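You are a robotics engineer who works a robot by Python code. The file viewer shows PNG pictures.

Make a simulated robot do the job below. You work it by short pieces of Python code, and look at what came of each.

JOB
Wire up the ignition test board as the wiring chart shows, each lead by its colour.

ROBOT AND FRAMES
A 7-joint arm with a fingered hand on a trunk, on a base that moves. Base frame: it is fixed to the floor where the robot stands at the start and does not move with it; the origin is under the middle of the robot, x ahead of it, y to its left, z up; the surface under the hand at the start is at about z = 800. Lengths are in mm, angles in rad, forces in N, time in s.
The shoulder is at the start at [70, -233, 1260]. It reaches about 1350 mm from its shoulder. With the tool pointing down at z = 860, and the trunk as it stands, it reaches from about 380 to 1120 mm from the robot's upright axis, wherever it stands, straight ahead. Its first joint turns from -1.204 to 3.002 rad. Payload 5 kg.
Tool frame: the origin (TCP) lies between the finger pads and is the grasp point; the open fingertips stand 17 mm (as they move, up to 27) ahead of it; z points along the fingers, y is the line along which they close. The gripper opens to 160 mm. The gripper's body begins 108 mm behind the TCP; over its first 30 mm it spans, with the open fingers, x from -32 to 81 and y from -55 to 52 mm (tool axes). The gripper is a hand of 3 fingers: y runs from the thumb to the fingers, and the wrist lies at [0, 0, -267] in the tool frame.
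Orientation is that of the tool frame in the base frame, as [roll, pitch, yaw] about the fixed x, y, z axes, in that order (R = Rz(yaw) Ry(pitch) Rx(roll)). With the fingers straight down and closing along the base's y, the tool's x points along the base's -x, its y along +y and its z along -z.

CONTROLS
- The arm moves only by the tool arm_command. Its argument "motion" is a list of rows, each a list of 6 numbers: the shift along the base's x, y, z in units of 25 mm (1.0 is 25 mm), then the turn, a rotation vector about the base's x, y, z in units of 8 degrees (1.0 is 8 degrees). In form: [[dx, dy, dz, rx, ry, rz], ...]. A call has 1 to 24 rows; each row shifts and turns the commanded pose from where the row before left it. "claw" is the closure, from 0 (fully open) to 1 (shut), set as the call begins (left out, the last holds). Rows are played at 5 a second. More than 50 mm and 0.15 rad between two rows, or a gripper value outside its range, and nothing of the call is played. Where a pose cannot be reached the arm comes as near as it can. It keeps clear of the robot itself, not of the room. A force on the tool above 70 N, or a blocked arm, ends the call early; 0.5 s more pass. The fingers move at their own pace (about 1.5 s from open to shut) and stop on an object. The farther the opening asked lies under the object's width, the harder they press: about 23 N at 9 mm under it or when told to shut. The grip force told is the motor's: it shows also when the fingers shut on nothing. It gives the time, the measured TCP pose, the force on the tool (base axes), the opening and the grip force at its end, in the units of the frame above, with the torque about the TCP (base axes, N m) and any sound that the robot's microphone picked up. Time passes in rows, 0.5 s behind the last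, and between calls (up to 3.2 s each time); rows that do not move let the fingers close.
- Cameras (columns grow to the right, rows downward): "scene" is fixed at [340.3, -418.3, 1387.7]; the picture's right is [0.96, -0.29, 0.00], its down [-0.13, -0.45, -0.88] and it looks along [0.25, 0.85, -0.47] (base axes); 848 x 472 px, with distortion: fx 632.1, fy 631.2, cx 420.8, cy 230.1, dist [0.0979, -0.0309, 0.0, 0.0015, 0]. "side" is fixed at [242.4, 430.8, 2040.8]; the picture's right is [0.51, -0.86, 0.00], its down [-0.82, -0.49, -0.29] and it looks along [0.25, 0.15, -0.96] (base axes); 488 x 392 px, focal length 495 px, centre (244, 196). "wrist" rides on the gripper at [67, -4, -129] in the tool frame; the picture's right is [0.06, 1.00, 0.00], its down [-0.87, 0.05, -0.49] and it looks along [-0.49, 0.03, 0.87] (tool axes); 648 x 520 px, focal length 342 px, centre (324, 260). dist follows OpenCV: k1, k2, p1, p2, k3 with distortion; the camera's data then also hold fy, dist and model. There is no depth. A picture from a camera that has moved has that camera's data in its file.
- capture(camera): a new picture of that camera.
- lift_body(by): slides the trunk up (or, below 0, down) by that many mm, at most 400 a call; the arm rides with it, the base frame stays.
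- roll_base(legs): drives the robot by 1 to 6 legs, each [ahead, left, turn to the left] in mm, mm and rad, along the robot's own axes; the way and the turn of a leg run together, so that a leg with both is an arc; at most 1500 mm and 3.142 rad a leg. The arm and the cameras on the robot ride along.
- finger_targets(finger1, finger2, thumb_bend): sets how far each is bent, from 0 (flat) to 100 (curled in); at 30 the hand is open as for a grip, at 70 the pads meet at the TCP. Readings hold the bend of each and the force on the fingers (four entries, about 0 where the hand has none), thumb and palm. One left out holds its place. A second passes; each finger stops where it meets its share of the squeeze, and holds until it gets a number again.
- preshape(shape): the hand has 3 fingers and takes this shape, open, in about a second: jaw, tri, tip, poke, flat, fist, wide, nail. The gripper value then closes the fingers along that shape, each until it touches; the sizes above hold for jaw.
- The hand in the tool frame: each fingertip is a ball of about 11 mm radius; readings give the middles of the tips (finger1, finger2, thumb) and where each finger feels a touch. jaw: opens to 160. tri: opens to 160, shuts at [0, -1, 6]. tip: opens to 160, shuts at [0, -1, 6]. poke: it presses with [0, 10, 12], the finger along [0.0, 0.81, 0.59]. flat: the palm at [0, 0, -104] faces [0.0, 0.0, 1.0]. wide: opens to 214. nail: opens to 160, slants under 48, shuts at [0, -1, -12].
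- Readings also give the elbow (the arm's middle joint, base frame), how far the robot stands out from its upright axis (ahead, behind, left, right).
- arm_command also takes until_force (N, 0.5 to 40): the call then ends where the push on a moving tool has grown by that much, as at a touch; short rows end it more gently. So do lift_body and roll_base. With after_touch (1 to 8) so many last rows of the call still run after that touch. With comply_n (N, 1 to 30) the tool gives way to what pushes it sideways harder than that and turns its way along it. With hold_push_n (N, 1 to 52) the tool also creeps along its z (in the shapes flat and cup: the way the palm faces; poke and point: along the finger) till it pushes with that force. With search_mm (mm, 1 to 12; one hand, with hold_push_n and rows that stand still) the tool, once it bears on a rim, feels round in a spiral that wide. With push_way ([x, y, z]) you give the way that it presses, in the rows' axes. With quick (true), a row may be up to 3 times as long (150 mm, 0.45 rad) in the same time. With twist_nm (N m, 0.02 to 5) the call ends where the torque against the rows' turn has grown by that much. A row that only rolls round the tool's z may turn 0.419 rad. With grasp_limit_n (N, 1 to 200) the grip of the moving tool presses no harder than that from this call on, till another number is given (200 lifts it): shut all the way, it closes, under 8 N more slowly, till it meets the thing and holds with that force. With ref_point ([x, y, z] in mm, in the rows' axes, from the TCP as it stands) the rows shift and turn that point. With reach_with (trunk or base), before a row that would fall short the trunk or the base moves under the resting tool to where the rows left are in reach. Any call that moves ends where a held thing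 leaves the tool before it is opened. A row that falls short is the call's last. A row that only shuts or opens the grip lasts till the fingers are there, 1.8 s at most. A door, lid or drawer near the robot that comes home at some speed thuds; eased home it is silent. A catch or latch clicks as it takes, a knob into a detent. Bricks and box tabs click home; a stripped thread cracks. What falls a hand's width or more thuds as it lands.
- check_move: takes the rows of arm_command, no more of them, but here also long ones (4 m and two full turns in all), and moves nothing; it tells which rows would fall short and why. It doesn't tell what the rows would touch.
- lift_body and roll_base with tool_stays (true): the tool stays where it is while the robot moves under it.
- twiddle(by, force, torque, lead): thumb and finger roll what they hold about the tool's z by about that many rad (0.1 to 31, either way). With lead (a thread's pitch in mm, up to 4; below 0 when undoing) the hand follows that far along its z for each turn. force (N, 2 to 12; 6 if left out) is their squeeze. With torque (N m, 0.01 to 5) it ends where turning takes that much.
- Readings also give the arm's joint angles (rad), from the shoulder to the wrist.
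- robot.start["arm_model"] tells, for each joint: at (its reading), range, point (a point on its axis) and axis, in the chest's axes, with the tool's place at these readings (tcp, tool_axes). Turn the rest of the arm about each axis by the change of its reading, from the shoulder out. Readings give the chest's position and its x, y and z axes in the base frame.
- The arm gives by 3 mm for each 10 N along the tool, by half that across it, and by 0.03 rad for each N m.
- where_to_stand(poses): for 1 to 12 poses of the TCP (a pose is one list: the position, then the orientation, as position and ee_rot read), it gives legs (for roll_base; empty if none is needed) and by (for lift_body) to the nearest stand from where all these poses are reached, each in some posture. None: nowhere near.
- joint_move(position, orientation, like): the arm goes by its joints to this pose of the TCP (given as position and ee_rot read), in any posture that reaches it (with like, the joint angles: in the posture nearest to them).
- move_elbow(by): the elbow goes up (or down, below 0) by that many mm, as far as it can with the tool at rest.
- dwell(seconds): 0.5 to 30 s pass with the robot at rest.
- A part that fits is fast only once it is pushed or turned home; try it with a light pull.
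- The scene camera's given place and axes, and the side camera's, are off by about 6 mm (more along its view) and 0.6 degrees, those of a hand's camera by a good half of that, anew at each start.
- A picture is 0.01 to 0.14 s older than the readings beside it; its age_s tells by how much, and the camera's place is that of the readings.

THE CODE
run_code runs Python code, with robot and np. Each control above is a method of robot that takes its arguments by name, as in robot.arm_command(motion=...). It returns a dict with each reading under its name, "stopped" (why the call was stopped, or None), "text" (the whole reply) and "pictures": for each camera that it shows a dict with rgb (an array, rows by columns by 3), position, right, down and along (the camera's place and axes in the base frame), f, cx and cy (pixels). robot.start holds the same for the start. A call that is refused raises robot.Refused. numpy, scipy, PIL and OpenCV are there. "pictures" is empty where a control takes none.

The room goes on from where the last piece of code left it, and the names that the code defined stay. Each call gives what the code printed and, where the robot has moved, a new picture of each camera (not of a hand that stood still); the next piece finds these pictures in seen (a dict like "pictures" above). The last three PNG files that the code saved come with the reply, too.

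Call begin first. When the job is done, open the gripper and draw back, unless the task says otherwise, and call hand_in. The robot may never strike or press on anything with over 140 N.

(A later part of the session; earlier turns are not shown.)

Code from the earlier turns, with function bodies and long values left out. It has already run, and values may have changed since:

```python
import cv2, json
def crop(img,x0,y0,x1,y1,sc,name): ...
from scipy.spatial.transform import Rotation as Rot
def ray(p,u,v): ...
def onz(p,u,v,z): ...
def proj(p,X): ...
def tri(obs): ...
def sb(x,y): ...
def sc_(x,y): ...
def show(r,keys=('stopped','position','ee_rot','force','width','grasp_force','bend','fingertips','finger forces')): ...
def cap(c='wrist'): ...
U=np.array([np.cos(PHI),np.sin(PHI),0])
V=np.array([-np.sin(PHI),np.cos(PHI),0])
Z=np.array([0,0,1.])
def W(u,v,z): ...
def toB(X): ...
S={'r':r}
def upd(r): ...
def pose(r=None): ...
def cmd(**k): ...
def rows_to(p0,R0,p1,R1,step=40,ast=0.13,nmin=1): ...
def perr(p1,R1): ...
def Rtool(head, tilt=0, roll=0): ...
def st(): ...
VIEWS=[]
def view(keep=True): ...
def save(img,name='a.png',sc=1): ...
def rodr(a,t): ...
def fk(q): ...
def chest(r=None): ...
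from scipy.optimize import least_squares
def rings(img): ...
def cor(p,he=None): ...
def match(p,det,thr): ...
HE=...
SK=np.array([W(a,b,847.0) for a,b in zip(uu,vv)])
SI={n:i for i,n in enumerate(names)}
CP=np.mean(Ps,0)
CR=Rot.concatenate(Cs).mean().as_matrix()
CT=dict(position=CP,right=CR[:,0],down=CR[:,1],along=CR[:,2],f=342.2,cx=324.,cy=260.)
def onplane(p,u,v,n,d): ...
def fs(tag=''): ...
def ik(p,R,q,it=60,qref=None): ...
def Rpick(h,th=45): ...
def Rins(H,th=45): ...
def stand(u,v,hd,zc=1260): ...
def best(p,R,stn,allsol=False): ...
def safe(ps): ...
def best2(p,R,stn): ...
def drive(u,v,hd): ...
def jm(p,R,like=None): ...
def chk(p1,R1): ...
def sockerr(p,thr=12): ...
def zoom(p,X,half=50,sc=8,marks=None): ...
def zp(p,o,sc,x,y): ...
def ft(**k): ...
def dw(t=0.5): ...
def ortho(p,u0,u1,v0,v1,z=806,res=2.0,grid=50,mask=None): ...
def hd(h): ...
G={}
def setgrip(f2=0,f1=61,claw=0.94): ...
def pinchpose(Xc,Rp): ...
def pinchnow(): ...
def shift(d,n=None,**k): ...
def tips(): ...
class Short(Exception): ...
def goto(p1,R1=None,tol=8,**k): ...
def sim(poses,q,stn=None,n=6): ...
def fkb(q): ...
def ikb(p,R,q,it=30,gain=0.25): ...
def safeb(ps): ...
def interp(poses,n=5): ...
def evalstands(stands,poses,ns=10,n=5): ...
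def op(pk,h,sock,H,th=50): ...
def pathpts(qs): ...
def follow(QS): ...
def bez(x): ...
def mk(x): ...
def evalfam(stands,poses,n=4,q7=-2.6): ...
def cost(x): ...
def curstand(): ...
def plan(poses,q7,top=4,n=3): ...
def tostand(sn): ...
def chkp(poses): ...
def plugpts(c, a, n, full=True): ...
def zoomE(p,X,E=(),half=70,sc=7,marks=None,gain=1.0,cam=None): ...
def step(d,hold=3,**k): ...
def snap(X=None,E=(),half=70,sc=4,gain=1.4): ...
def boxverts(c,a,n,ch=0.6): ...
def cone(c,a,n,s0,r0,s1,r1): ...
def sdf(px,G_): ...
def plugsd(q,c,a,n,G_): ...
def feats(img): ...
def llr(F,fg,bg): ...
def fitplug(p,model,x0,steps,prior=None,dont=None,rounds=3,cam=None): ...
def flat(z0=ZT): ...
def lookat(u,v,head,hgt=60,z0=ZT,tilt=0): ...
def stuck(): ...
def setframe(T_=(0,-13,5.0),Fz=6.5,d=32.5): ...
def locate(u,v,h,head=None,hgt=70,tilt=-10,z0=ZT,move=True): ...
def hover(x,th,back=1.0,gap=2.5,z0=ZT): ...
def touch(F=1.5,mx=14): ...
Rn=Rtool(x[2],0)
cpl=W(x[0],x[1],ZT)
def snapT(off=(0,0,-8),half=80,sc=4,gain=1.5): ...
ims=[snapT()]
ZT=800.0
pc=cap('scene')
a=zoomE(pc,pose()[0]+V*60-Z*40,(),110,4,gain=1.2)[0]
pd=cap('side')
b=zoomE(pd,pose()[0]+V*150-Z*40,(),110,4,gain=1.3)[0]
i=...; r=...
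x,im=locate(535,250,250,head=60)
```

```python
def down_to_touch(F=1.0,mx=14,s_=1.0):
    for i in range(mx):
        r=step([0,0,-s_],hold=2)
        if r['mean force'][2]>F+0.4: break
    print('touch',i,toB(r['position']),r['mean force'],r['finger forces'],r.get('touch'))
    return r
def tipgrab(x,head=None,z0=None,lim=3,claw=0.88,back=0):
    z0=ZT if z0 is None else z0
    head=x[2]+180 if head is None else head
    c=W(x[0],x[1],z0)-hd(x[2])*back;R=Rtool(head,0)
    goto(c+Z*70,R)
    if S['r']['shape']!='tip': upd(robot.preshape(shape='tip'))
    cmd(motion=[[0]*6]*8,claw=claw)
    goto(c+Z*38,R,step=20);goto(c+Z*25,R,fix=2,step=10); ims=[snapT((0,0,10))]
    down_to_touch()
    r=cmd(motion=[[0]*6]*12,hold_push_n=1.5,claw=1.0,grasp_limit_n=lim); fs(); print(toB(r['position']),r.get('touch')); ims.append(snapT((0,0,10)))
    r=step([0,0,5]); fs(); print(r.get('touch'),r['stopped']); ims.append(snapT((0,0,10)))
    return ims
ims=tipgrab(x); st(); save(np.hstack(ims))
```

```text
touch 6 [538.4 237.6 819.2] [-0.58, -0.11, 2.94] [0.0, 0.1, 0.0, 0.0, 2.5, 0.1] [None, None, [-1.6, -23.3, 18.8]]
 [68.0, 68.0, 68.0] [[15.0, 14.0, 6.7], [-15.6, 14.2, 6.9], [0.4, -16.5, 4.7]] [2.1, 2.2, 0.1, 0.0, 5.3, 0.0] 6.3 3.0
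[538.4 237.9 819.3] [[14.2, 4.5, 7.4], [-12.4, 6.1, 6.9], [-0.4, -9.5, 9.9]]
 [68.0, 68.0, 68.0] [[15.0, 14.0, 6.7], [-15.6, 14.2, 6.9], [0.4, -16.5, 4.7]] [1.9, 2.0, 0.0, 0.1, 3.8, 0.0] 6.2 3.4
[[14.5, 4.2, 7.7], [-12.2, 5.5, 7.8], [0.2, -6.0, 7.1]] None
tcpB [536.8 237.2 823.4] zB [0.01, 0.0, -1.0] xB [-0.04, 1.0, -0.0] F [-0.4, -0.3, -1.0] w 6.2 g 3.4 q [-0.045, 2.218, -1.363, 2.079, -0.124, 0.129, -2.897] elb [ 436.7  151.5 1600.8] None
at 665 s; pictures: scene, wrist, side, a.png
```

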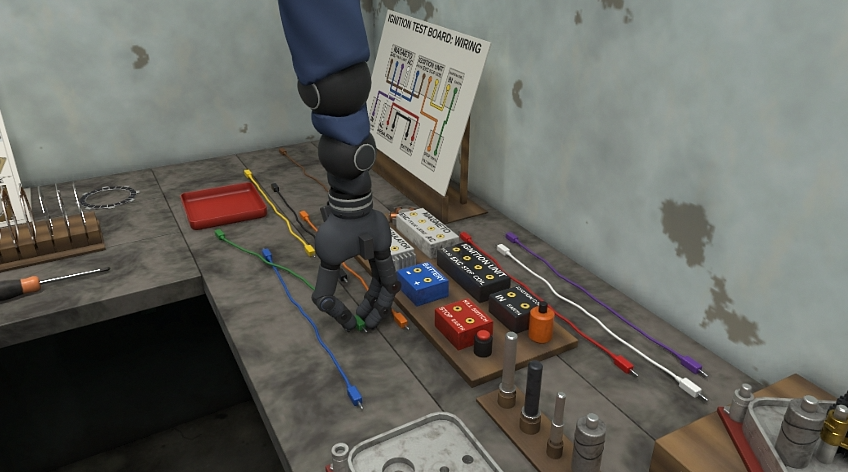

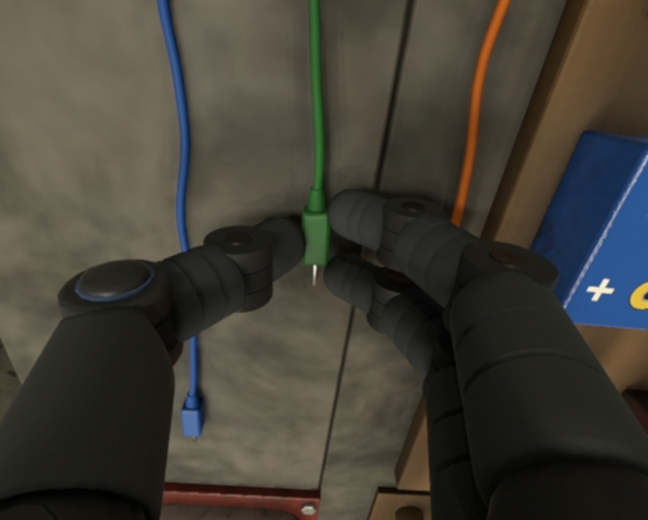

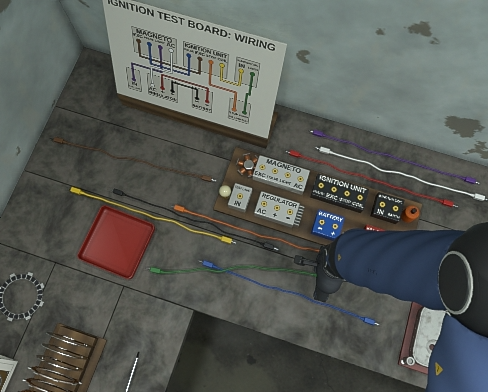

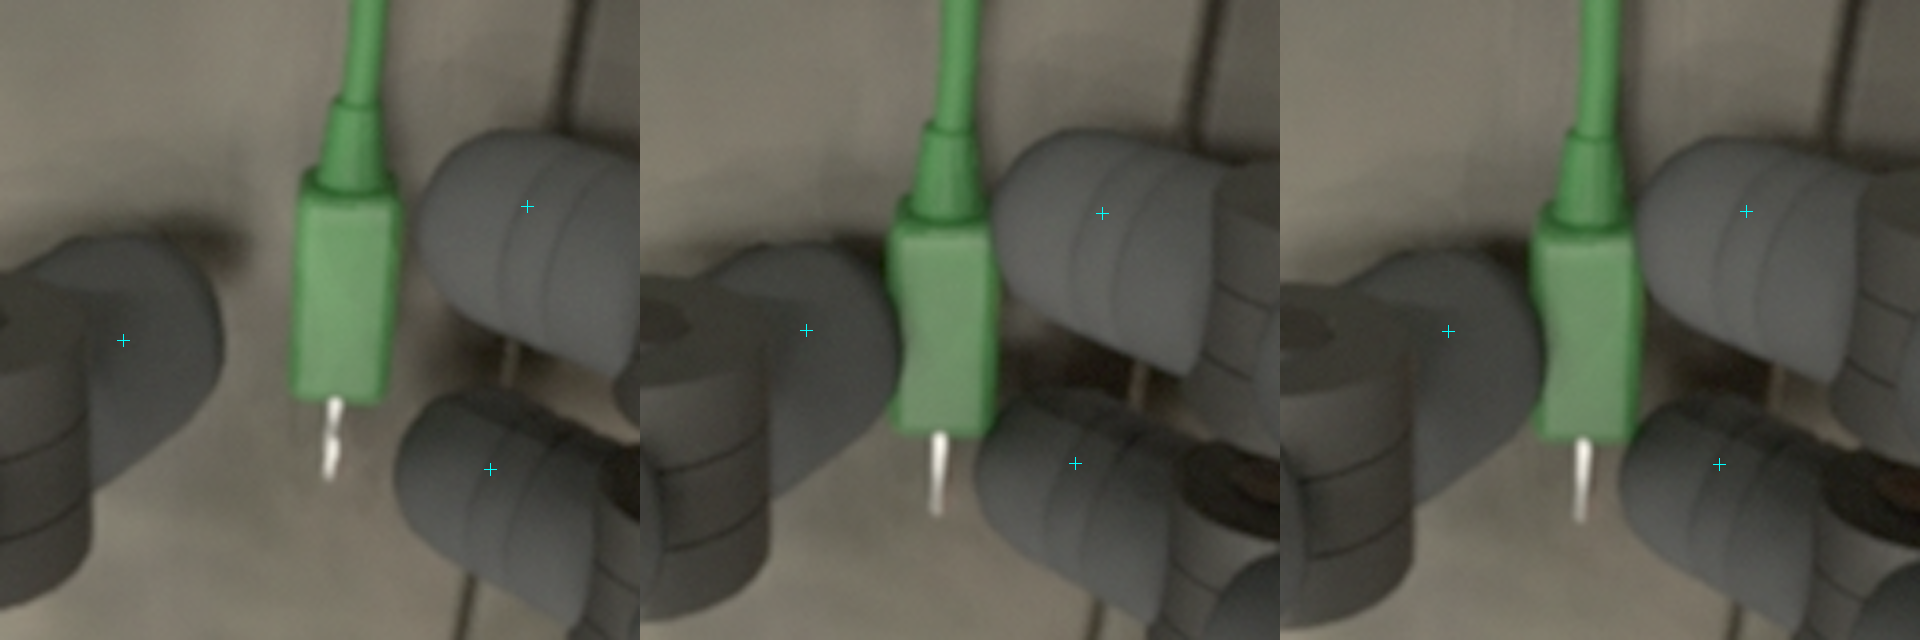

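```python
def putdown(claw=0.86):
    down_to_touch(0.8)
    cmd(motion=[[0]*6]*5,claw=claw); fs('open')
    goto(pose()[0]+Z*50)
goto(pose()[0]-U*28,step=8); putdown()
x,im0=locate(509,237,272,head=65)
def nailgrab(x,back=8.0,lim=5,claw=0.86,z0=None,head=None):
    z0=ZT if z0 is None else z0
    head=x[2]+180 if head is None else head
    c=W(x[0],x[1],z0)-hd(x[2])*back;R=Rtool(head,0)
    c=c+R[:,1]*0.5
    goto(c+Z*70,R)
    if S['r']['shape']!='nail': upd(robot.preshape(shape='nail'))
    cmd(motion=[[0]*6]*8,claw=claw)
    goto(c+Z*22,R,step=20);goto(c+Z*5,R,fix=2,step=8); ims=[snapT()]
    down_to_touch()
    r=cmd(motion=[[0]*6]*12,hold_push_n=3,claw=1.0,grasp_limit_n=lim); fs(); print(toB(r['position']),r.get('touch')); ims.append(snapT())
    r=step([0,0,8]); fs(); print(r.get('touch'),r['stopped']); ims.append(snapT())
    return ims
ims=nailgrab(x); st(); save(np.hstack(ims))
```

```text
touch 5 [508.6 238.4 820. ] [0.64, -0.82, 3.52] [2.4, 2.5, 0.0, 0.0, 7.7, 0.1] [[14.0, 5.4, 6.4], [-11.5, 6.1, 7.6], [-0.7, -12.2, 12.2]]
open [64.0, 64.0, 64.0] [[15.1, 21.5, 5.9], [-15.0, 22.5, 6.4], [0.0, -23.3, 5.2]] [0.1, 0.0, 0.1, 0.0, 0.0, 0.1] 22.3 0.2
plug [508.6 236.2 273. ] 1.0 0.01
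touch 6 [505.9 243.1 799.5] [-0.22, -0.89, 3.29] [0.0, 0.1, 0.0, 0.0, 0.1, 0.0] None
 [74.0, 74.0, 59.0] [[15.2, 12.8, -12.4], [-15.3, 12.2, -11.7], [-0.1, -16.9, -12.4]] [2.3, 2.6, 0.0, 0.0, 4.8, 0.1] 6.6 4.9
[506.1 243.4 799.1] [[11.3, 5.5, -10.0], [-14.3, 4.2, -11.2], [-0.7, -6.5, -13.2]]
 [74.0, 74.0, 59.0] [[15.2, 12.8, -12.4], [-15.3, 12.2, -11.7], [-0.1, -16.9, -12.4]] [2.3, 2.6, 0.1, 0.1, 5.2, 0.1] 6.0 5.1
[[11.8, 5.2, -10.6], [-14.0, 4.7, -12.1], [-0.9, -6.7, -13.5]] None
tcpB [506.3 243.2 806.5] zB [0.0, 0.01, -1.0] xB [-0.05, 1.0, 0.0] F [-0.6, -0.7, -0.4] w 6.0 g 5.1 q [-0.056, 2.194, -1.33, 2.119, -0.134, 0.072, -2.882] elb [ 443.   159.4 1588.1] None
at 694 s; pictures: scene, wrist, side, a.png
```

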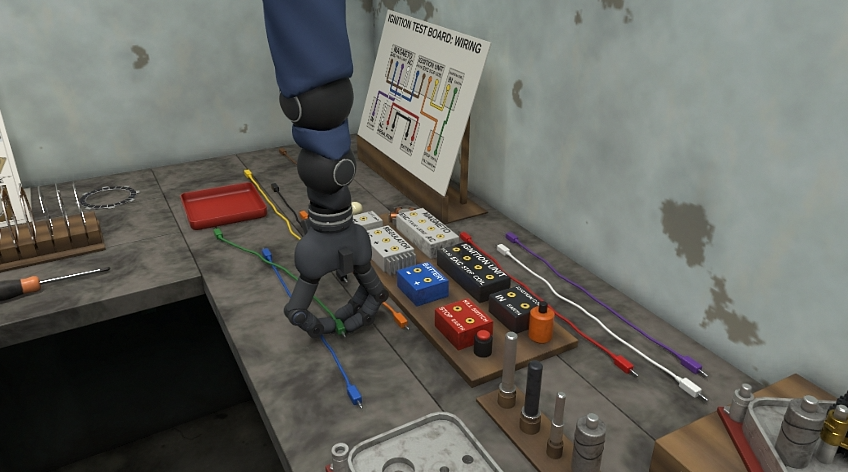

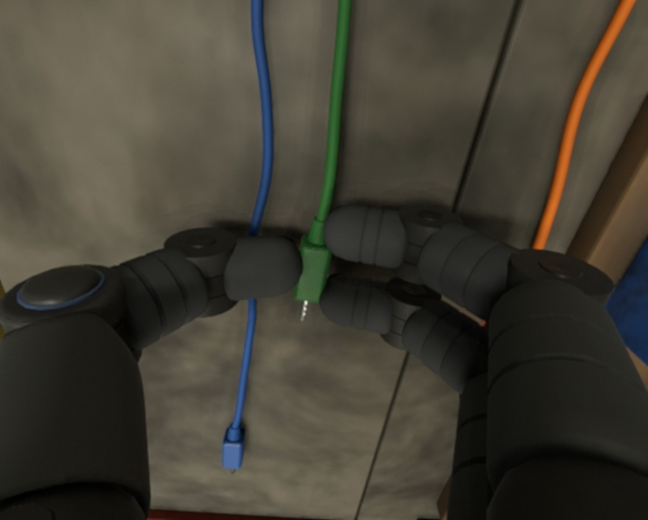

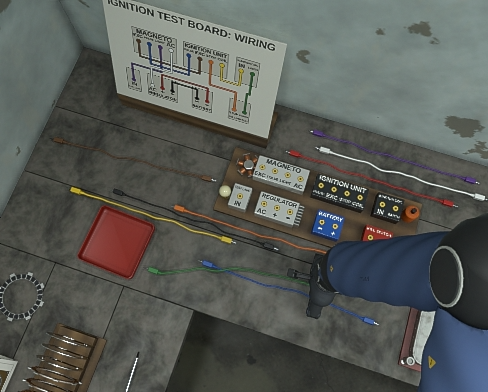

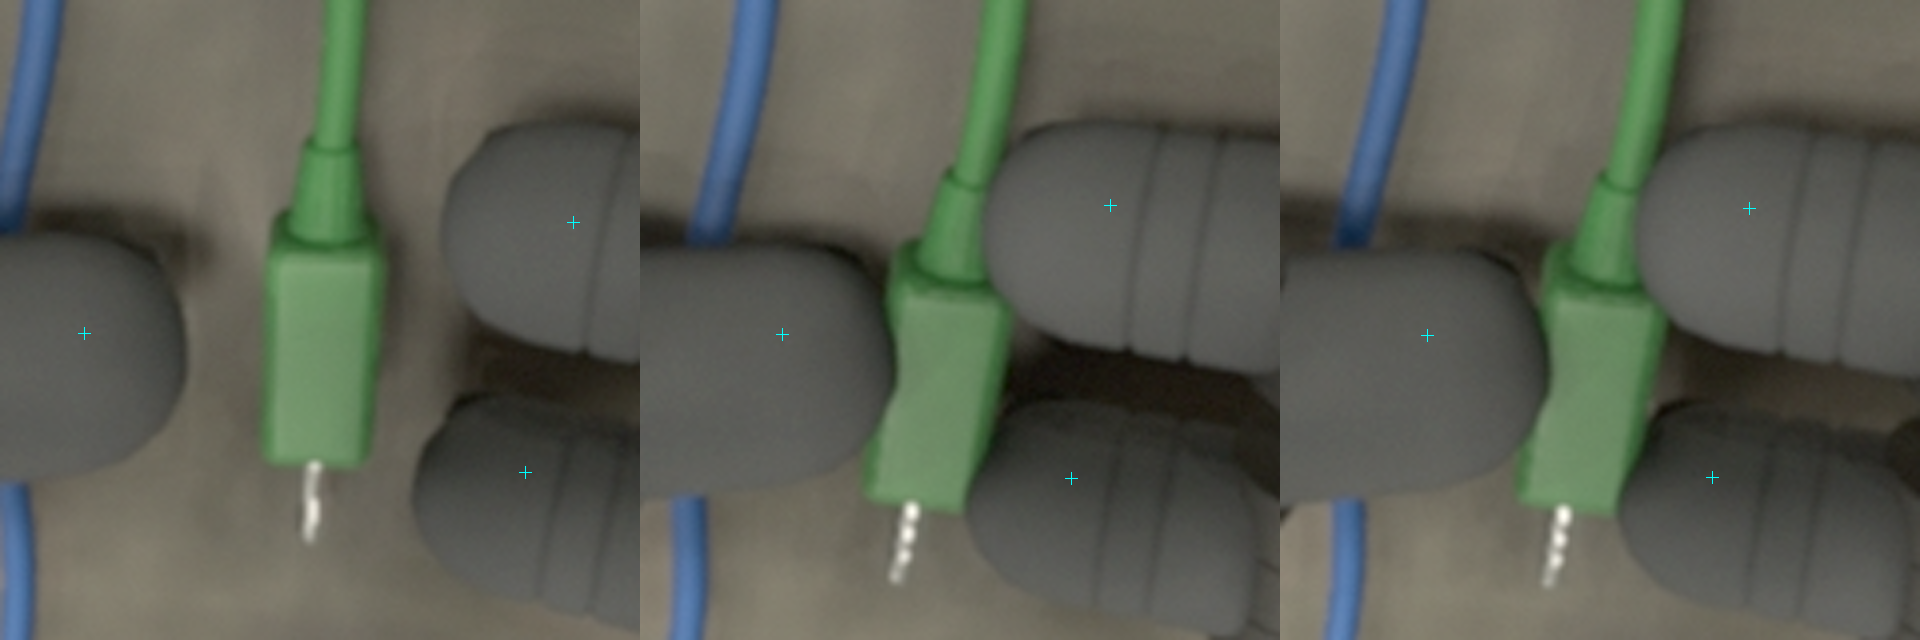

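```python
def ballmask(rad=11.3):
    tp=np.array(S['r']['fingertips'],float);cs=proj(CT,tp);rs=rad*342.2/((tp-CP)@CR[:,2])*1.03
    ext=proj(CT,tp+np.array([[0,25,-12],[0,25,-12],[0,-25,-12]]))
    def f(G_):
        m=np.zeros(len(G_),bool)
        for c_,e_,r_ in zip(cs,ext,rs):
            d=e_-c_;t=np.clip((G_-c_)@d/(d@d),0,1);m|=np.linalg.norm(G_-c_-t[:,None]*d,axis=1)<r_
        return m
    return f
def nailmodel(x):
    R=Rot.from_euler('zyx',x[3:6],degrees=True).as_matrix();return np.array(x[:3]),-R[:,0],R[:,1]
def fit_nail(x0=(-7,-1,-6.8,5,0,0)):
    p=view(False)
    pr=lambda x:((x[2]+6.8)/0.7)**2+(x[4]/2.5)**2+(x[5]/4)**2
    x,qi,qo=fitplug(p,nailmodel,x0,[1,1,.5,3,2,2],prior=pr,dont=ballmask(),rounds=4,cam=CT)
    c,a,n=nailmodel(x);G['c']=c;G['a']=a;G['n']=n;G['tip']=c+a*26.5
    print('in hand',x,'tip',G['tip'],round(qi,2),round(qo,2))
    return zoomE(p,c,plugpts(c,a,n),60,7,gain=1.3,cam=CT)[0]
def plugpose(Xtip,H,mode='nail',pitch=0):
    # tool pose that puts the pin tip at Xtip, pin straight down
    R0=Rtool(H,90-pitch) if mode=='nail' else Rtool(H,0)
    aw=R0@G['a'];ax=np.cross(aw,-Z);s_=np.linalg.norm(ax)
    R=Rot.from_rotvec(ax/s_*np.arcsin(s_)).as_matrix()@R0 if (s_>1e-6 and not pitch) else R0
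    return Xtip-R@G['tip'],R
goto(pose()[0]+Z*40,step=15)
save(fit_nail())
sb=SK[SI['b-']]
seq=[(W(520,280,900),Rtool(90,0)),(W(560,290,920),Rtool(10,0)),plugpose(sb+Z*70,0),plugpose(sb-Z*8,0)]
for ps_ in (seq,seq[1:],seq[2:]):
    sn,_,_,Q=plan(ps_,-2.0); print(Q[[0,-1]].round(2).tolist())
```

```text
in hand [-4.4 -2.4 -7.1  5.5 -1.2  2.7] tip [-30.8  -4.9  -7.8] 1.0 0.0
now -1.00; [([-360, 70, 100, 1280], 0.22), ([-360, 70, 90, 1280], 0.17), ([-360, 70, 120, 1180], 0.19), ([-360, 170, 110, 1180], 0.19)]
[[-0.52, 2.3, -1.57, 1.91, 0.56, 0.34, -2.77], [1.0, 1.92, -2.21, 1.89, -0.45, -1.7, -1.61]]
now -1.00; [([-360, 70, 90, 1280], 0.27), ([-360, 70, 100, 1280], 0.23), ([-360, 70, 80, 1180], 0.27), ([-360, 170, 100, 1280], 0.23)]
[[0.3, 2.21, -1.24, 1.83, -0.61, 0.4, -1.78], [0.75, 1.78, -1.85, 1.9, -0.45, -1.73, -1.71]]
now 0.06; [([-360, 70, 100, 1180], 0.36), ([-360, -30, 100, 1180], 0.34), ([-360, 170, 100, 1180], 0.37), ([-360, -30, 100, 1280], 0.31)]
[[0.53, 2.18, -1.84, 2.1, 0.18, -1.58, -2.15], [0.55, 2.04, -1.91, 2.02, 0.13, -1.64, -2.04]]
at 695 s; pictures: scene, wrist, side, a.png
```

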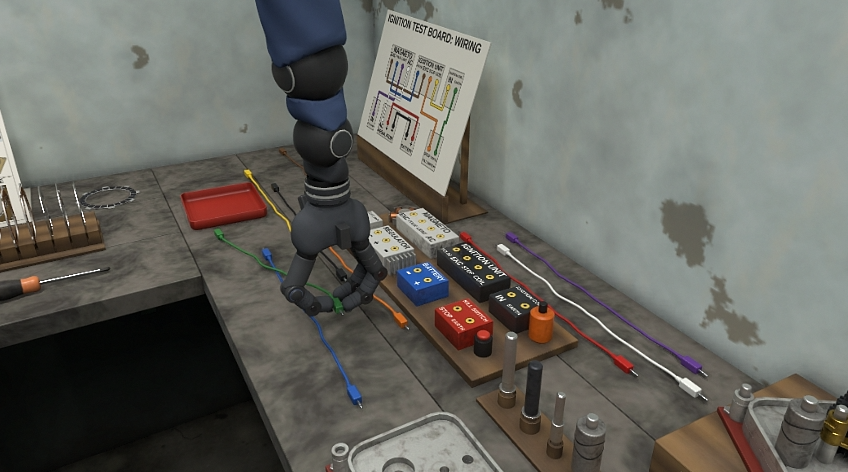

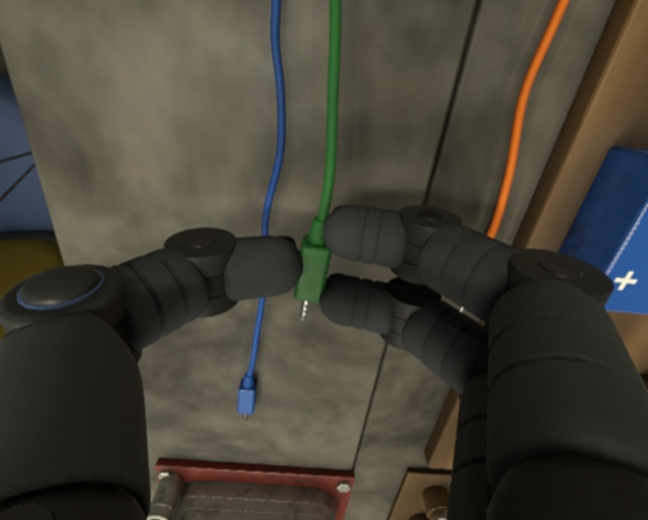

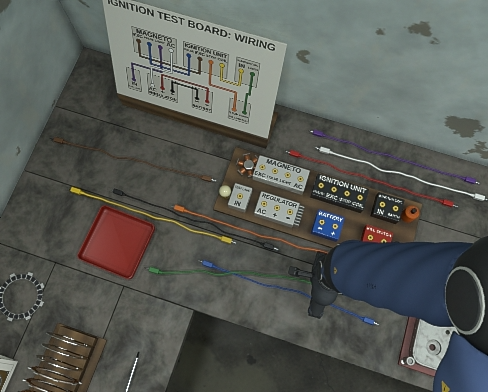

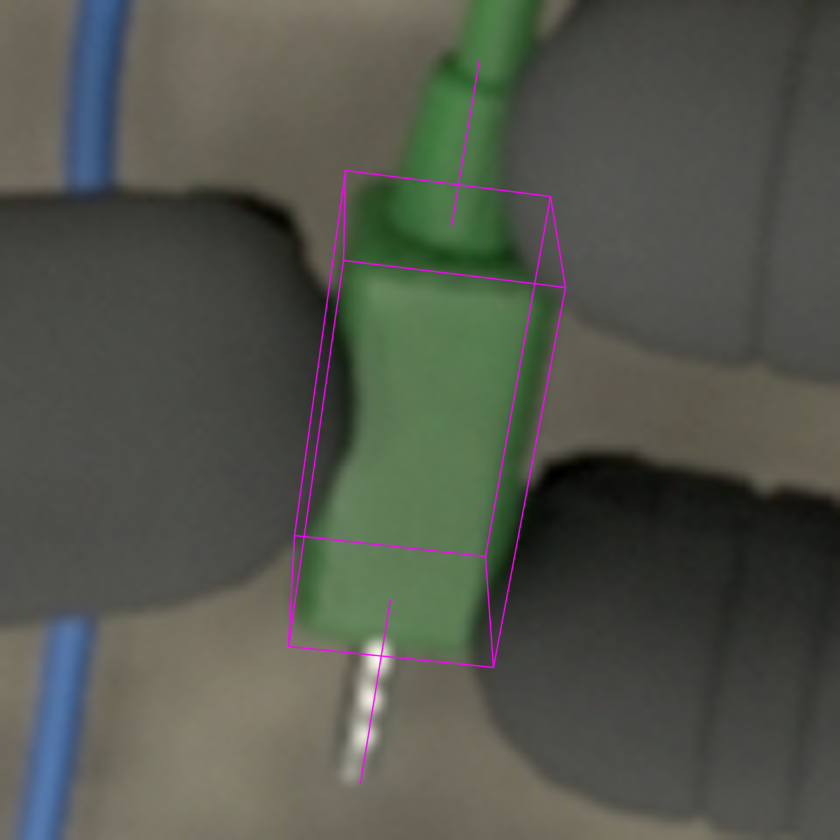

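```python
goto(W(506,243,ZT+5),step=10); putdown()
goto(W(600,250,930),Rtool(40,0)); upd(robot.preshape(shape='wide'))
tostand((-360,30,100,1260))
NV=len(VIEWS)
for (u,v,z,h_,t) in [(680,250,875,0,0),(690,250,875,0,30),(690,260,885,0,60),(680,260,900,0,80),(700,260,880,0,-25),(700,250,875,60,20),(700,250,875,-50,20),(700,260,880,-90,0),(700,260,885,-90,35),(700,260,890,-90,-30),(700,260,875,-140,10),(700,260,875,-180,0),(700,260,880,-180,25),(690,260,885,-180,-35),(700,260,1050,-180,20),(700,260,1050,-90,20),(700,260,1050,0,20)]:
    if not chkp([(W(u,v,z),Rtool(h_,t))]): continue
    goto(W(u,v,z),Rtool(h_,t)); p=view(); print(h_,t,sockerr(p))
```

```text
touch 7 [507.8 242.5 799.6] [-0.86, -0.59, 2.68] [2.5, 2.7, 0.0, 0.0, 5.3, 0.0] [[12.4, 5.2, -10.4], [-13.6, 3.8, -11.9], [-0.8, -6.9, -12.6]]
open [70.0, 70.0, 55.0] [[14.5, 21.9, -12.2], [-14.9, 21.8, -12.0], [0.4, -23.7, -12.3]] [0.0, 0.1, 0.0, 0.1, 0.7, 0.0] 23.6 0.1
stand [-362.   30.  100. 1261.] drift [1.8 0.2] [0.154, 2.334, -1.595, 1.765, -0.169, 0.553, -2.201]
0 0 (array([-0.4,  0.9,  0. ]), array([0.2, 0.2, 0. ]), 10)
0 30 (array([-0.9, -0.4,  0. ]), array([0.2, 0.4, 0. ]), 11)
0 60 (array([0.4, 1.7, 0. ]), array([0.4, 0.6, 0. ]), 13)
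0 80 (array([1.3, 1.2, 0. ]), array([0.3, 0.2, 0. ]), 13)
0 -25 (array([-1.2,  1. ,  0. ]), array([0.1, 0.4, 0. ]), 9)
60 20 (array([0.1, 0.4, 0. ]), array([0.2, 0.2, 0. ]), 8)
-50 20 (array([-0.3,  0.2,  0. ]), array([0.5, 1.7, 0. ]), 10)
-90 0 (array([-0.8,  1.3,  0. ]), array([0.3, 0.2, 0. ]), 14)
-90 35 (array([1. , 0.4, 0. ]), array([0.2, 0.6, 0. ]), 9)
-90 -30 (array([-0.2,  1. ,  0. ]), array([0.2, 0.2, 0. ]), 10)
-140 10 (array([-0.3,  0.4,  0. ]), array([0.2, 0.1, 0. ]), 13)
-180 0 (array([-1. , -0.3,  0. ]), array([0.4, 0.6, 0. ]), 13)
-180 25 (array([ 1.6, -0.8,  0. ]), array([0.3, 0.4, 0. ]), 10)
-180 -35 (array([0.2, 1.2, 0. ]), array([0.3, 0.2, 0. ]), 11)
pose error (np.float64(4.11912399027006), np.float64(0.3480467937187444))
-180 20 (array([-0.9,  1.3,  0. ]), array([0.2, 0.4, 0. ]), 18)
-90 20 (array([-0.2, -0.9,  0. ]), array([0.2, 0.4, 0. ]), 16)
0 20 (array([1.1, 0.5, 0. ]), array([0.2, 0.3, 0. ]), 15)
at 752 s; pictures: scene, wrist, side
```

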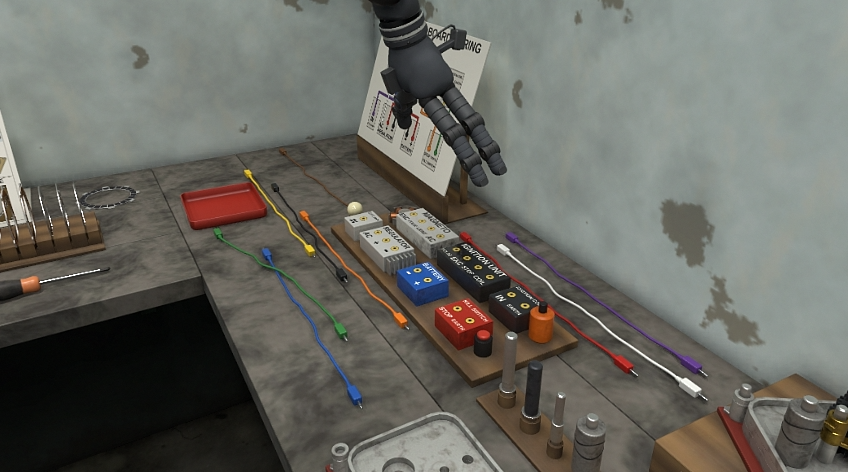

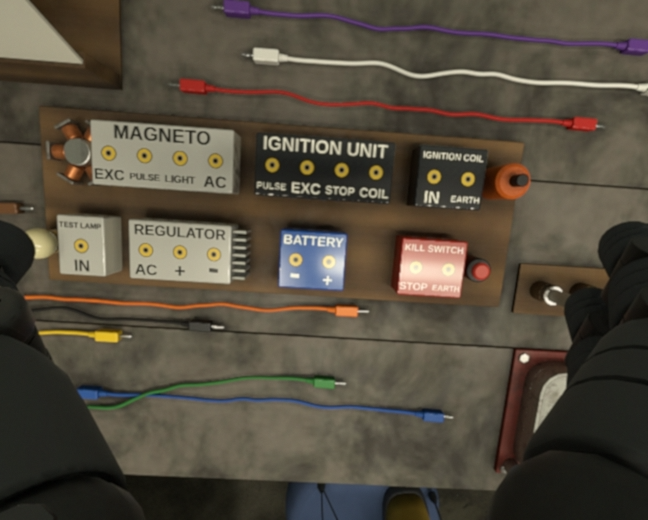

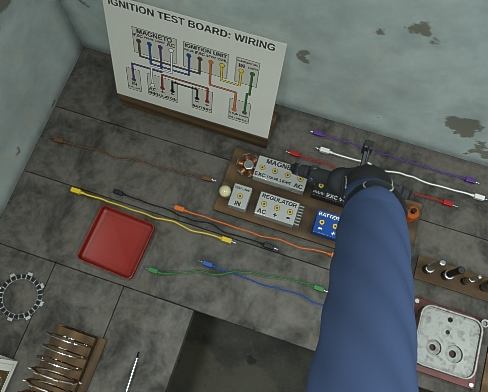

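```python
Ps=[];Cs=[]
for p in VIEWS[NV:]:
    q=cor(p);tp,tR=p['pose'];Ps.append(tR.T@(q['position']-tp));Cs.append(Rot.from_matrix(tR.T@np.stack([q['right'],q['down'],q['along']],1)))
Ps=np.array(Ps);print(Ps.mean(0),Ps.std(0),np.degrees((Rot.concatenate(Cs)*Rot.from_matrix(CR).inv()).as_rotvec()).mean(0).round(2).tolist())
AV=VIEWS[:15]+VIEWS[NV:];DET=[rings(p['rgb']) for p in AV];OB=[np.array(match(cor(p),d,6)) for p,d in zip(AV,DET)]
def res(x):
    o=[]
    for p,ob in zip(AV,OB):
        X=SK[ob[:,0].astype(int)]+x[7:10];q=cor(p,x[:7]);dist=(X-q['position'])@q['along']
        o.append(((proj(q,X)-ob[:,1:])*dist[:,None]/342/np.sqrt(len(ob))).ravel())
    return np.concatenate(o+[[x[6]*100]])
so=least_squares(res,np.r_[HE,0,0,0],loss='soft_l1',x_scale=np.r_[1,1,1,.003,.003,.003,.003,1,1,1])
print(so.x[:3],np.degrees(so.x[3:6]).round(2).tolist(),so.x[6],toB(so.x[7:]),np.sqrt((so.fun**2).sum()/len(AV)/2))
HE=so.x[:7];SK=SK+so.x[7:10]
Ps=[];Cs=[]
for p in AV:
    q=cor(p);tp,tR=p['pose'];Ps.append(tR.T@(q['position']-tp));Cs.append(Rot.from_matrix(tR.T@np.stack([q['right'],q['down'],q['along']],1)))
CP=np.median(Ps,0);CR=Rot.concatenate(Cs).mean().as_matrix();CT.update(position=CP,right=CR[:,0],down=CR[:,1],along=CR[:,2],f=342.2*(1+HE[6]));print(CP,np.std(Ps,0))
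goto(W(560,250,930),Rtool(40,0)); upd(robot.preshape(shape='nail')); cmd(motion=[[0]*6]*8,claw=0.86)
ims=[]
for hh,tl,hg in [(65,-10,70),(0,0,50),(-90,0,50),(-90,-20,50),(0,-20,50),(65,-10,40)]:
    x,im=locate(508,238,273,head=hh,tilt=tl,hgt=hg);ims.append(im)
save(np.vstack([np.hstack(ims[:3]),np.hstack(ims[3:])]))
```

```text
[  66.2   -0.8 -126.8] [1.3 1.2 0.8] [-0.01, -0.02, -0.03]
[ 3.5 -1.3  2.5] [0.04, -0.03, -0.1] 0.003057071921341226 [-0.1  0.3  0.4] 0.7067009993364407
[  68.    -0.8 -127.2] [1.  1.4 0.7]
plug [506.1 236.4 267.5] 1.0 0.01
plug [505.8 236.6 267.6] 1.0 0.02
plug [507.8 236.7 268.3] 1.0 0.01
plug [507.1 237.2 266.1] 1.0 0.05
plug [507.8 237.2 267.1] 1.0 0.02
plug [506.5 236.4 267.1] 1.0 0.01
at 773 s; pictures: scene, wrist, side, a.png
```

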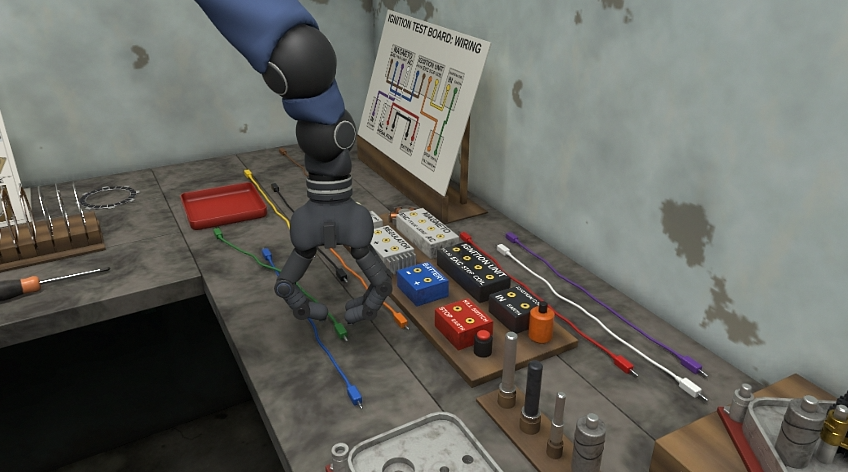

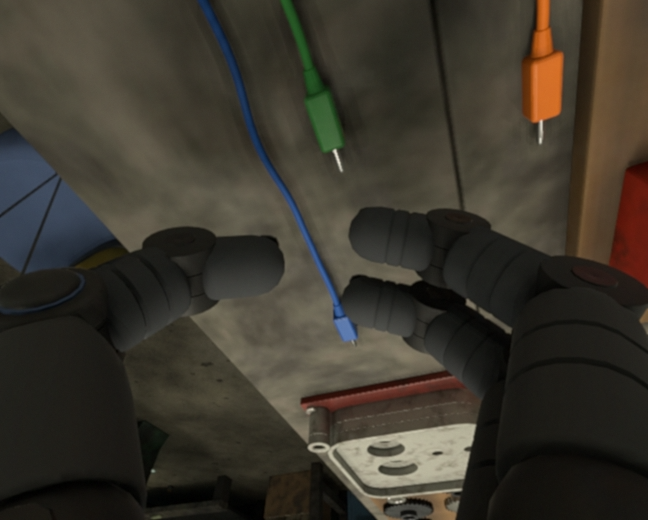

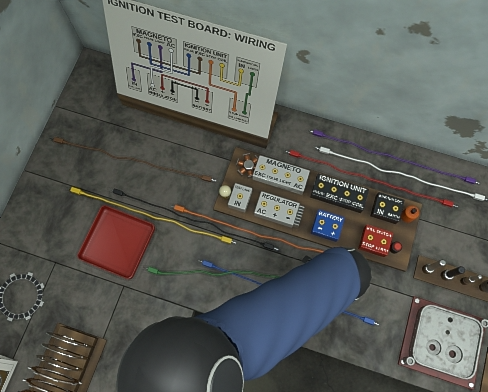

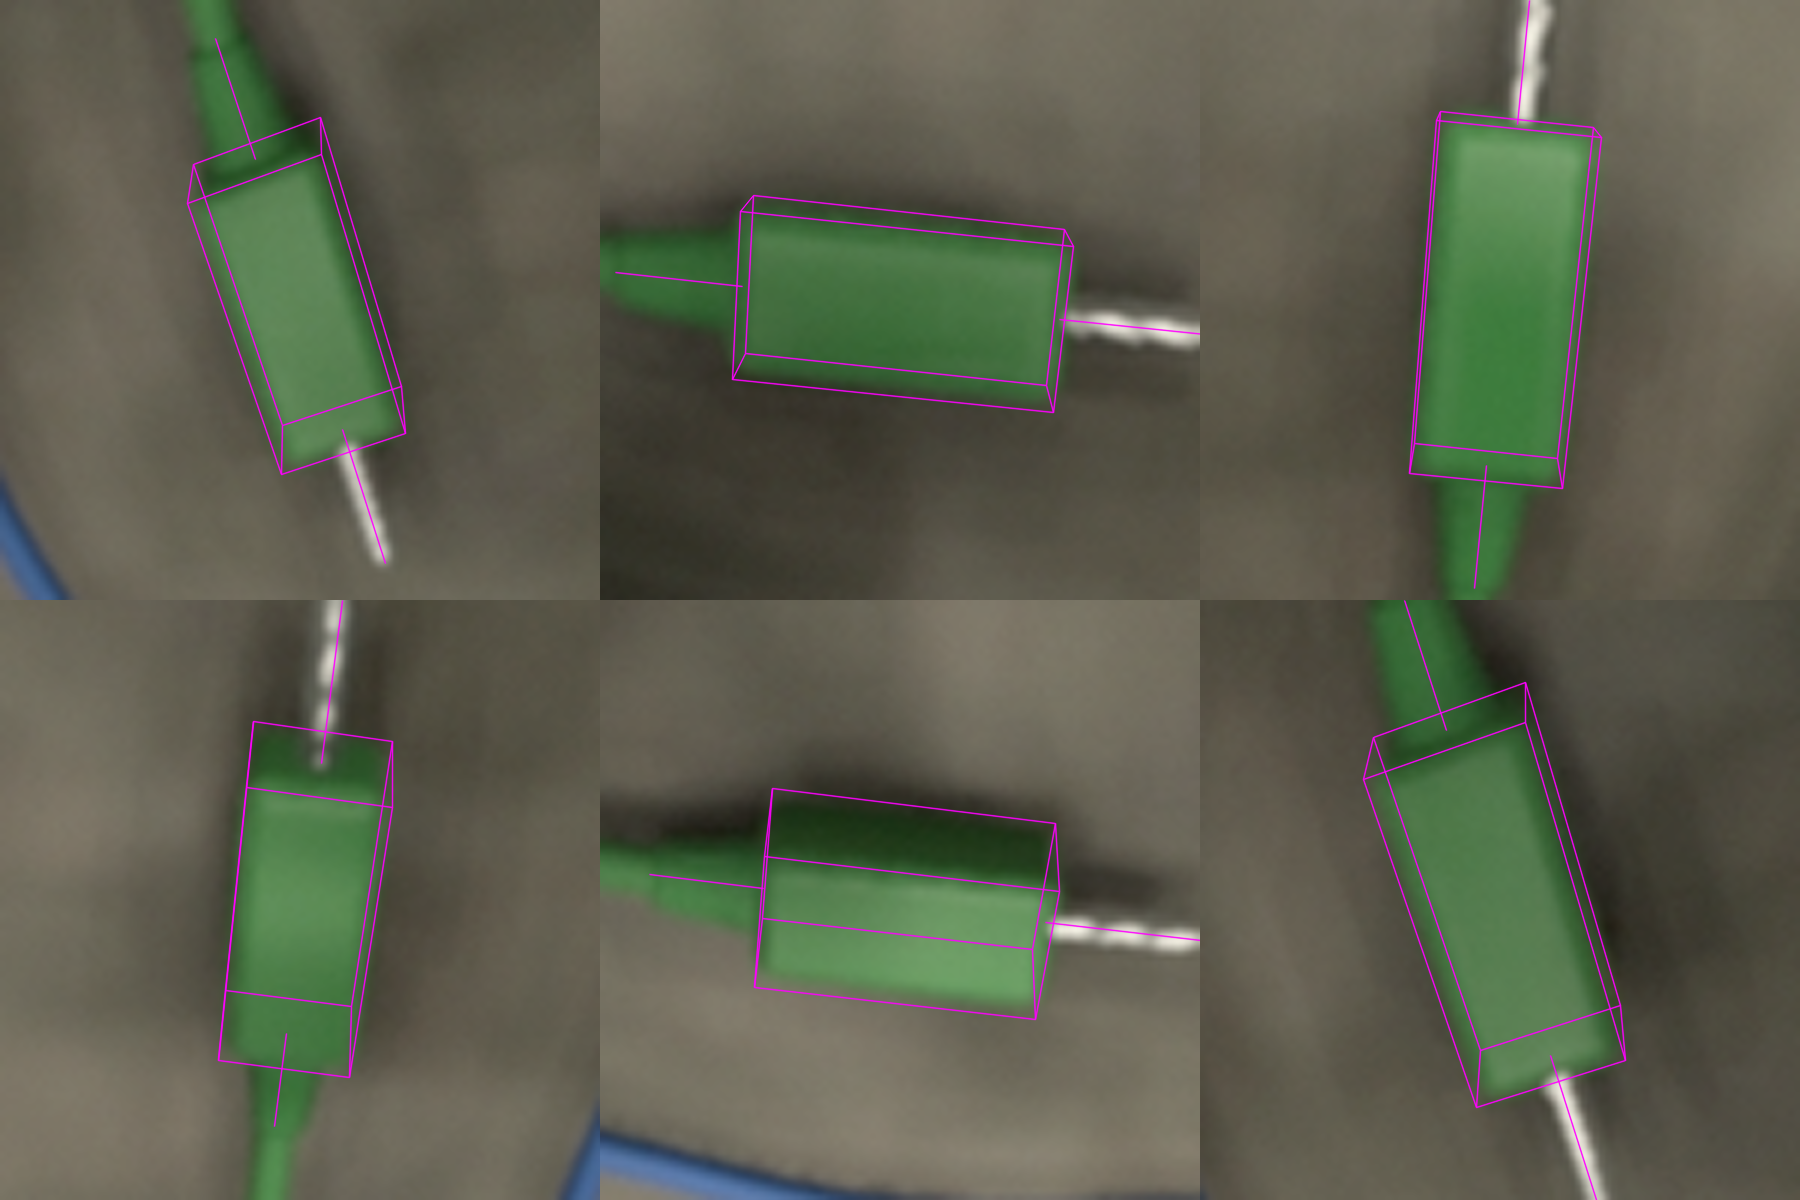

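```python
def fitb(Vs):
    A=[];y=[]
    for p in Vs:
        tp,tR=p['pose'];A.append(np.hstack([tR,np.eye(3)]));y.append(cor(p)['position']-tp)
    A=np.vstack(A);y=np.concatenate(y);x=np.linalg.lstsq(A,y,rcond=None)[0];return x[:3],toB(x[3:]),(A@x-y).reshape(-1,3).std(0)
print(fitb(VIEWS[:15]));print(fitb(VIEWS[NV:]));print(fitb(VIEWS))
for p in VIEWS[::2]:
    tp,tR=p['pose'];print(toB(cor(p)['position']-tp-tR@np.array([67.5,-1,-127.2])),end=' ')
```

```text
(array([  67.1,   -0.9, -125.4]), array([-0.6, -1.1,  1.9]), array([0.8, 0.9, 0.7]))
(array([  67.4,   -0.6, -126.4]), array([-0.5, -1.2,  0.8]), array([0.8, 0.8, 0.9]))
(array([  67.3,   -0.6, -126.4]), array([-0.5, -1.1,  0.9]), array([0.8, 0.9, 0.8]))
[-1.5 -0.7  0.3] [ 0.5 -0.4  0.7] [-1.8 -1.9 -0.7] [ 0.  -0.1  0.6] [ 0.5 -1.4  0.4] [-2.  -1.   0.5] [ 0.3 -0.3 -0.3] [-1.3 -1.8  0.5] [-0.1  0.3  0.9] [-1.1 -0.7 -0.6] [ 0.5 -1.5  0.7] [-0.2 -0.6  0.4] [-0.8 -0.2  0.2] [ 0.3 -1.1  1.6] [-1.  -1.4 -1.2] [-1.7 -2.4 -0.1] [-0.  -1.3 -0.4] [-1.1 -1.4 -0.2] [ 0.7 -1.9  0.3] [-1.4 -0.2  1.8] [ 0.7 -1.5  0.9]
at 773 s; pictures: none, as the robot has not moved
```

```python
CP=np.array([67.4,-0.6,-126.8]);CT['position']=CP;BIAS=W(-0.5,-1.1,0.4)
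def pose(r=None):
    r=r or S['r']; return np.array(r['position'],float)+BIAS,Rot.from_euler('xyz',r['ee_rot']).as_matrix()
def camT():
    tp,tR=pose();C=tR@CR;return dict(position=tp+tR@CP,right=C[:,0],down=C[:,1],along=C[:,2],f=CT['f'],cx=324.,cy=260.)
def snapT(off=(0,0,-8),half=80,sc=4,gain=1.5,E=()):
    return zoomE(view(False),np.array(off,float),E,half,sc,marks=np.array(S['r']['fingertips']),gain=gain,cam=CT)[0]
def trim(x,z0):
    p=view(False);q=camT();x2,qi,qo=fitplug(p,flat(z0),x,[.7,.7,3],dont=ballmask(),rounds=3,cam=q)
    print('trim',x2,(x2-x).round(1),round(qi,2),round(qo,2))
    if np.hypot(*(x2-x)[:2])>5 or abs(x2[2]-x[2])>8: print('trim rejected');x2=np.array(x)
    return x2,zoomE(p,flat(z0)(x2)[0],plugpts(*flat(z0)(x2)),80,4,gain=1.5,cam=q)[0]
def nailgrab(x,back=8.5,lim=5,claw=0.86,z0=None,flip=False):
    z0=ZT if z0 is None else z0
    def tg(x):
        R=Rtool(x[2]+(0 if flip else 180),0);return W(x[0],x[1],z0)-hd(x[2])*back+R[:,1]*0.7,R
    c,R=tg(x)
    goto(c+Z*70,R)
    if S['r']['shape']!='nail': upd(robot.preshape(shape='nail'))
    cmd(motion=[[0]*6]*8,claw=claw)
    goto(c+Z*16,R,step=15)
    x,im=trim(x,z0);c,R=tg(x);ims=[im]
    goto(np.r_[c[:2],pose()[0][2]],R); shift([0,0,z0+4-pose()[0][2]],n=3)
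    down_to_touch()
    r=cmd(motion=[[0]*6]*12,hold_push_n=3,claw=1.0,grasp_limit_n=lim); fs(); print(r.get('touch')); ims.append(snapT())
    r=step([0,0,8]); r=step([0,0,15]); fs(); print(r.get('touch'),r['stopped'])
    im=fit_nail((-back,-1,-6.5,5,0,0)); ims.append(cv2.resize(im,(640,640)))
    return ims
tostand((-360,-30,100,1260))
print(chkp([(W(506,245,870),Rtool(87,0)),(W(506,245,800),Rtool(87,0))]))
ims=nailgrab(np.array([506.5,236.7,267.3])); st(); save(np.hstack(ims))
```

```text
stand [-356.  -28.  100. 1261.] drift [3.4 0.4] [-0.637, 2.33, -1.421, 1.922, 0.436, 0.422, -2.271]
True
trim [507.5 235.6 266.4] [ 1.  -1.1 -0.9] 1.0 0.03
touch 6 [509.3 246.3 799.1] [-1.73, -0.31, 3.73] [0.0, 0.0, 0.1, 0.1, 2.5, 0.0] [None, None, [-0.2, -23.5, -0.6]]
 [74.0, 73.0, 59.0] [[15.8, 10.7, -12.2], [-15.0, 12.2, -11.5], [0.3, -17.5, -13.4]] [1.7, 4.9, 0.1, 0.0, 5.6, 0.0] 6.3 4.9
[[13.9, 4.0, -7.6], [-15.5, 8.3, -7.3], [-1.8, -7.3, -12.0]]
 [74.0, 73.0, 59.0] [[15.8, 10.7, -12.2], [-15.5, 13.1, -10.9], [0.3, -17.5, -13.4]] [1.4, 2.6, 0.1, 0.1, 4.4, 0.0] 5.9 5.2
[[14.2, 2.6, -9.8], [-14.4, 4.1, -12.8], [-0.9, -6.7, -12.7]] None
in hand [-8.2 -1.9 -7.1  4.8 -0.9  5.6] tip [-34.6  -4.1  -7.8] 1.0 0.03
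tcpB [509.9 244.6 820.6] zB [-0.0, -0.01, -1.0] xB [0.06, 1.0, -0.01] F [0.3, -0.1, -0.1] w 5.9 g 5.2 q [-0.644, 2.278, -1.396, 1.899, 0.522, 0.262, -2.62] elb [ 266.1  365.2 1526.8] None
at 791 s; pictures: scene, wrist, side, a.png
```

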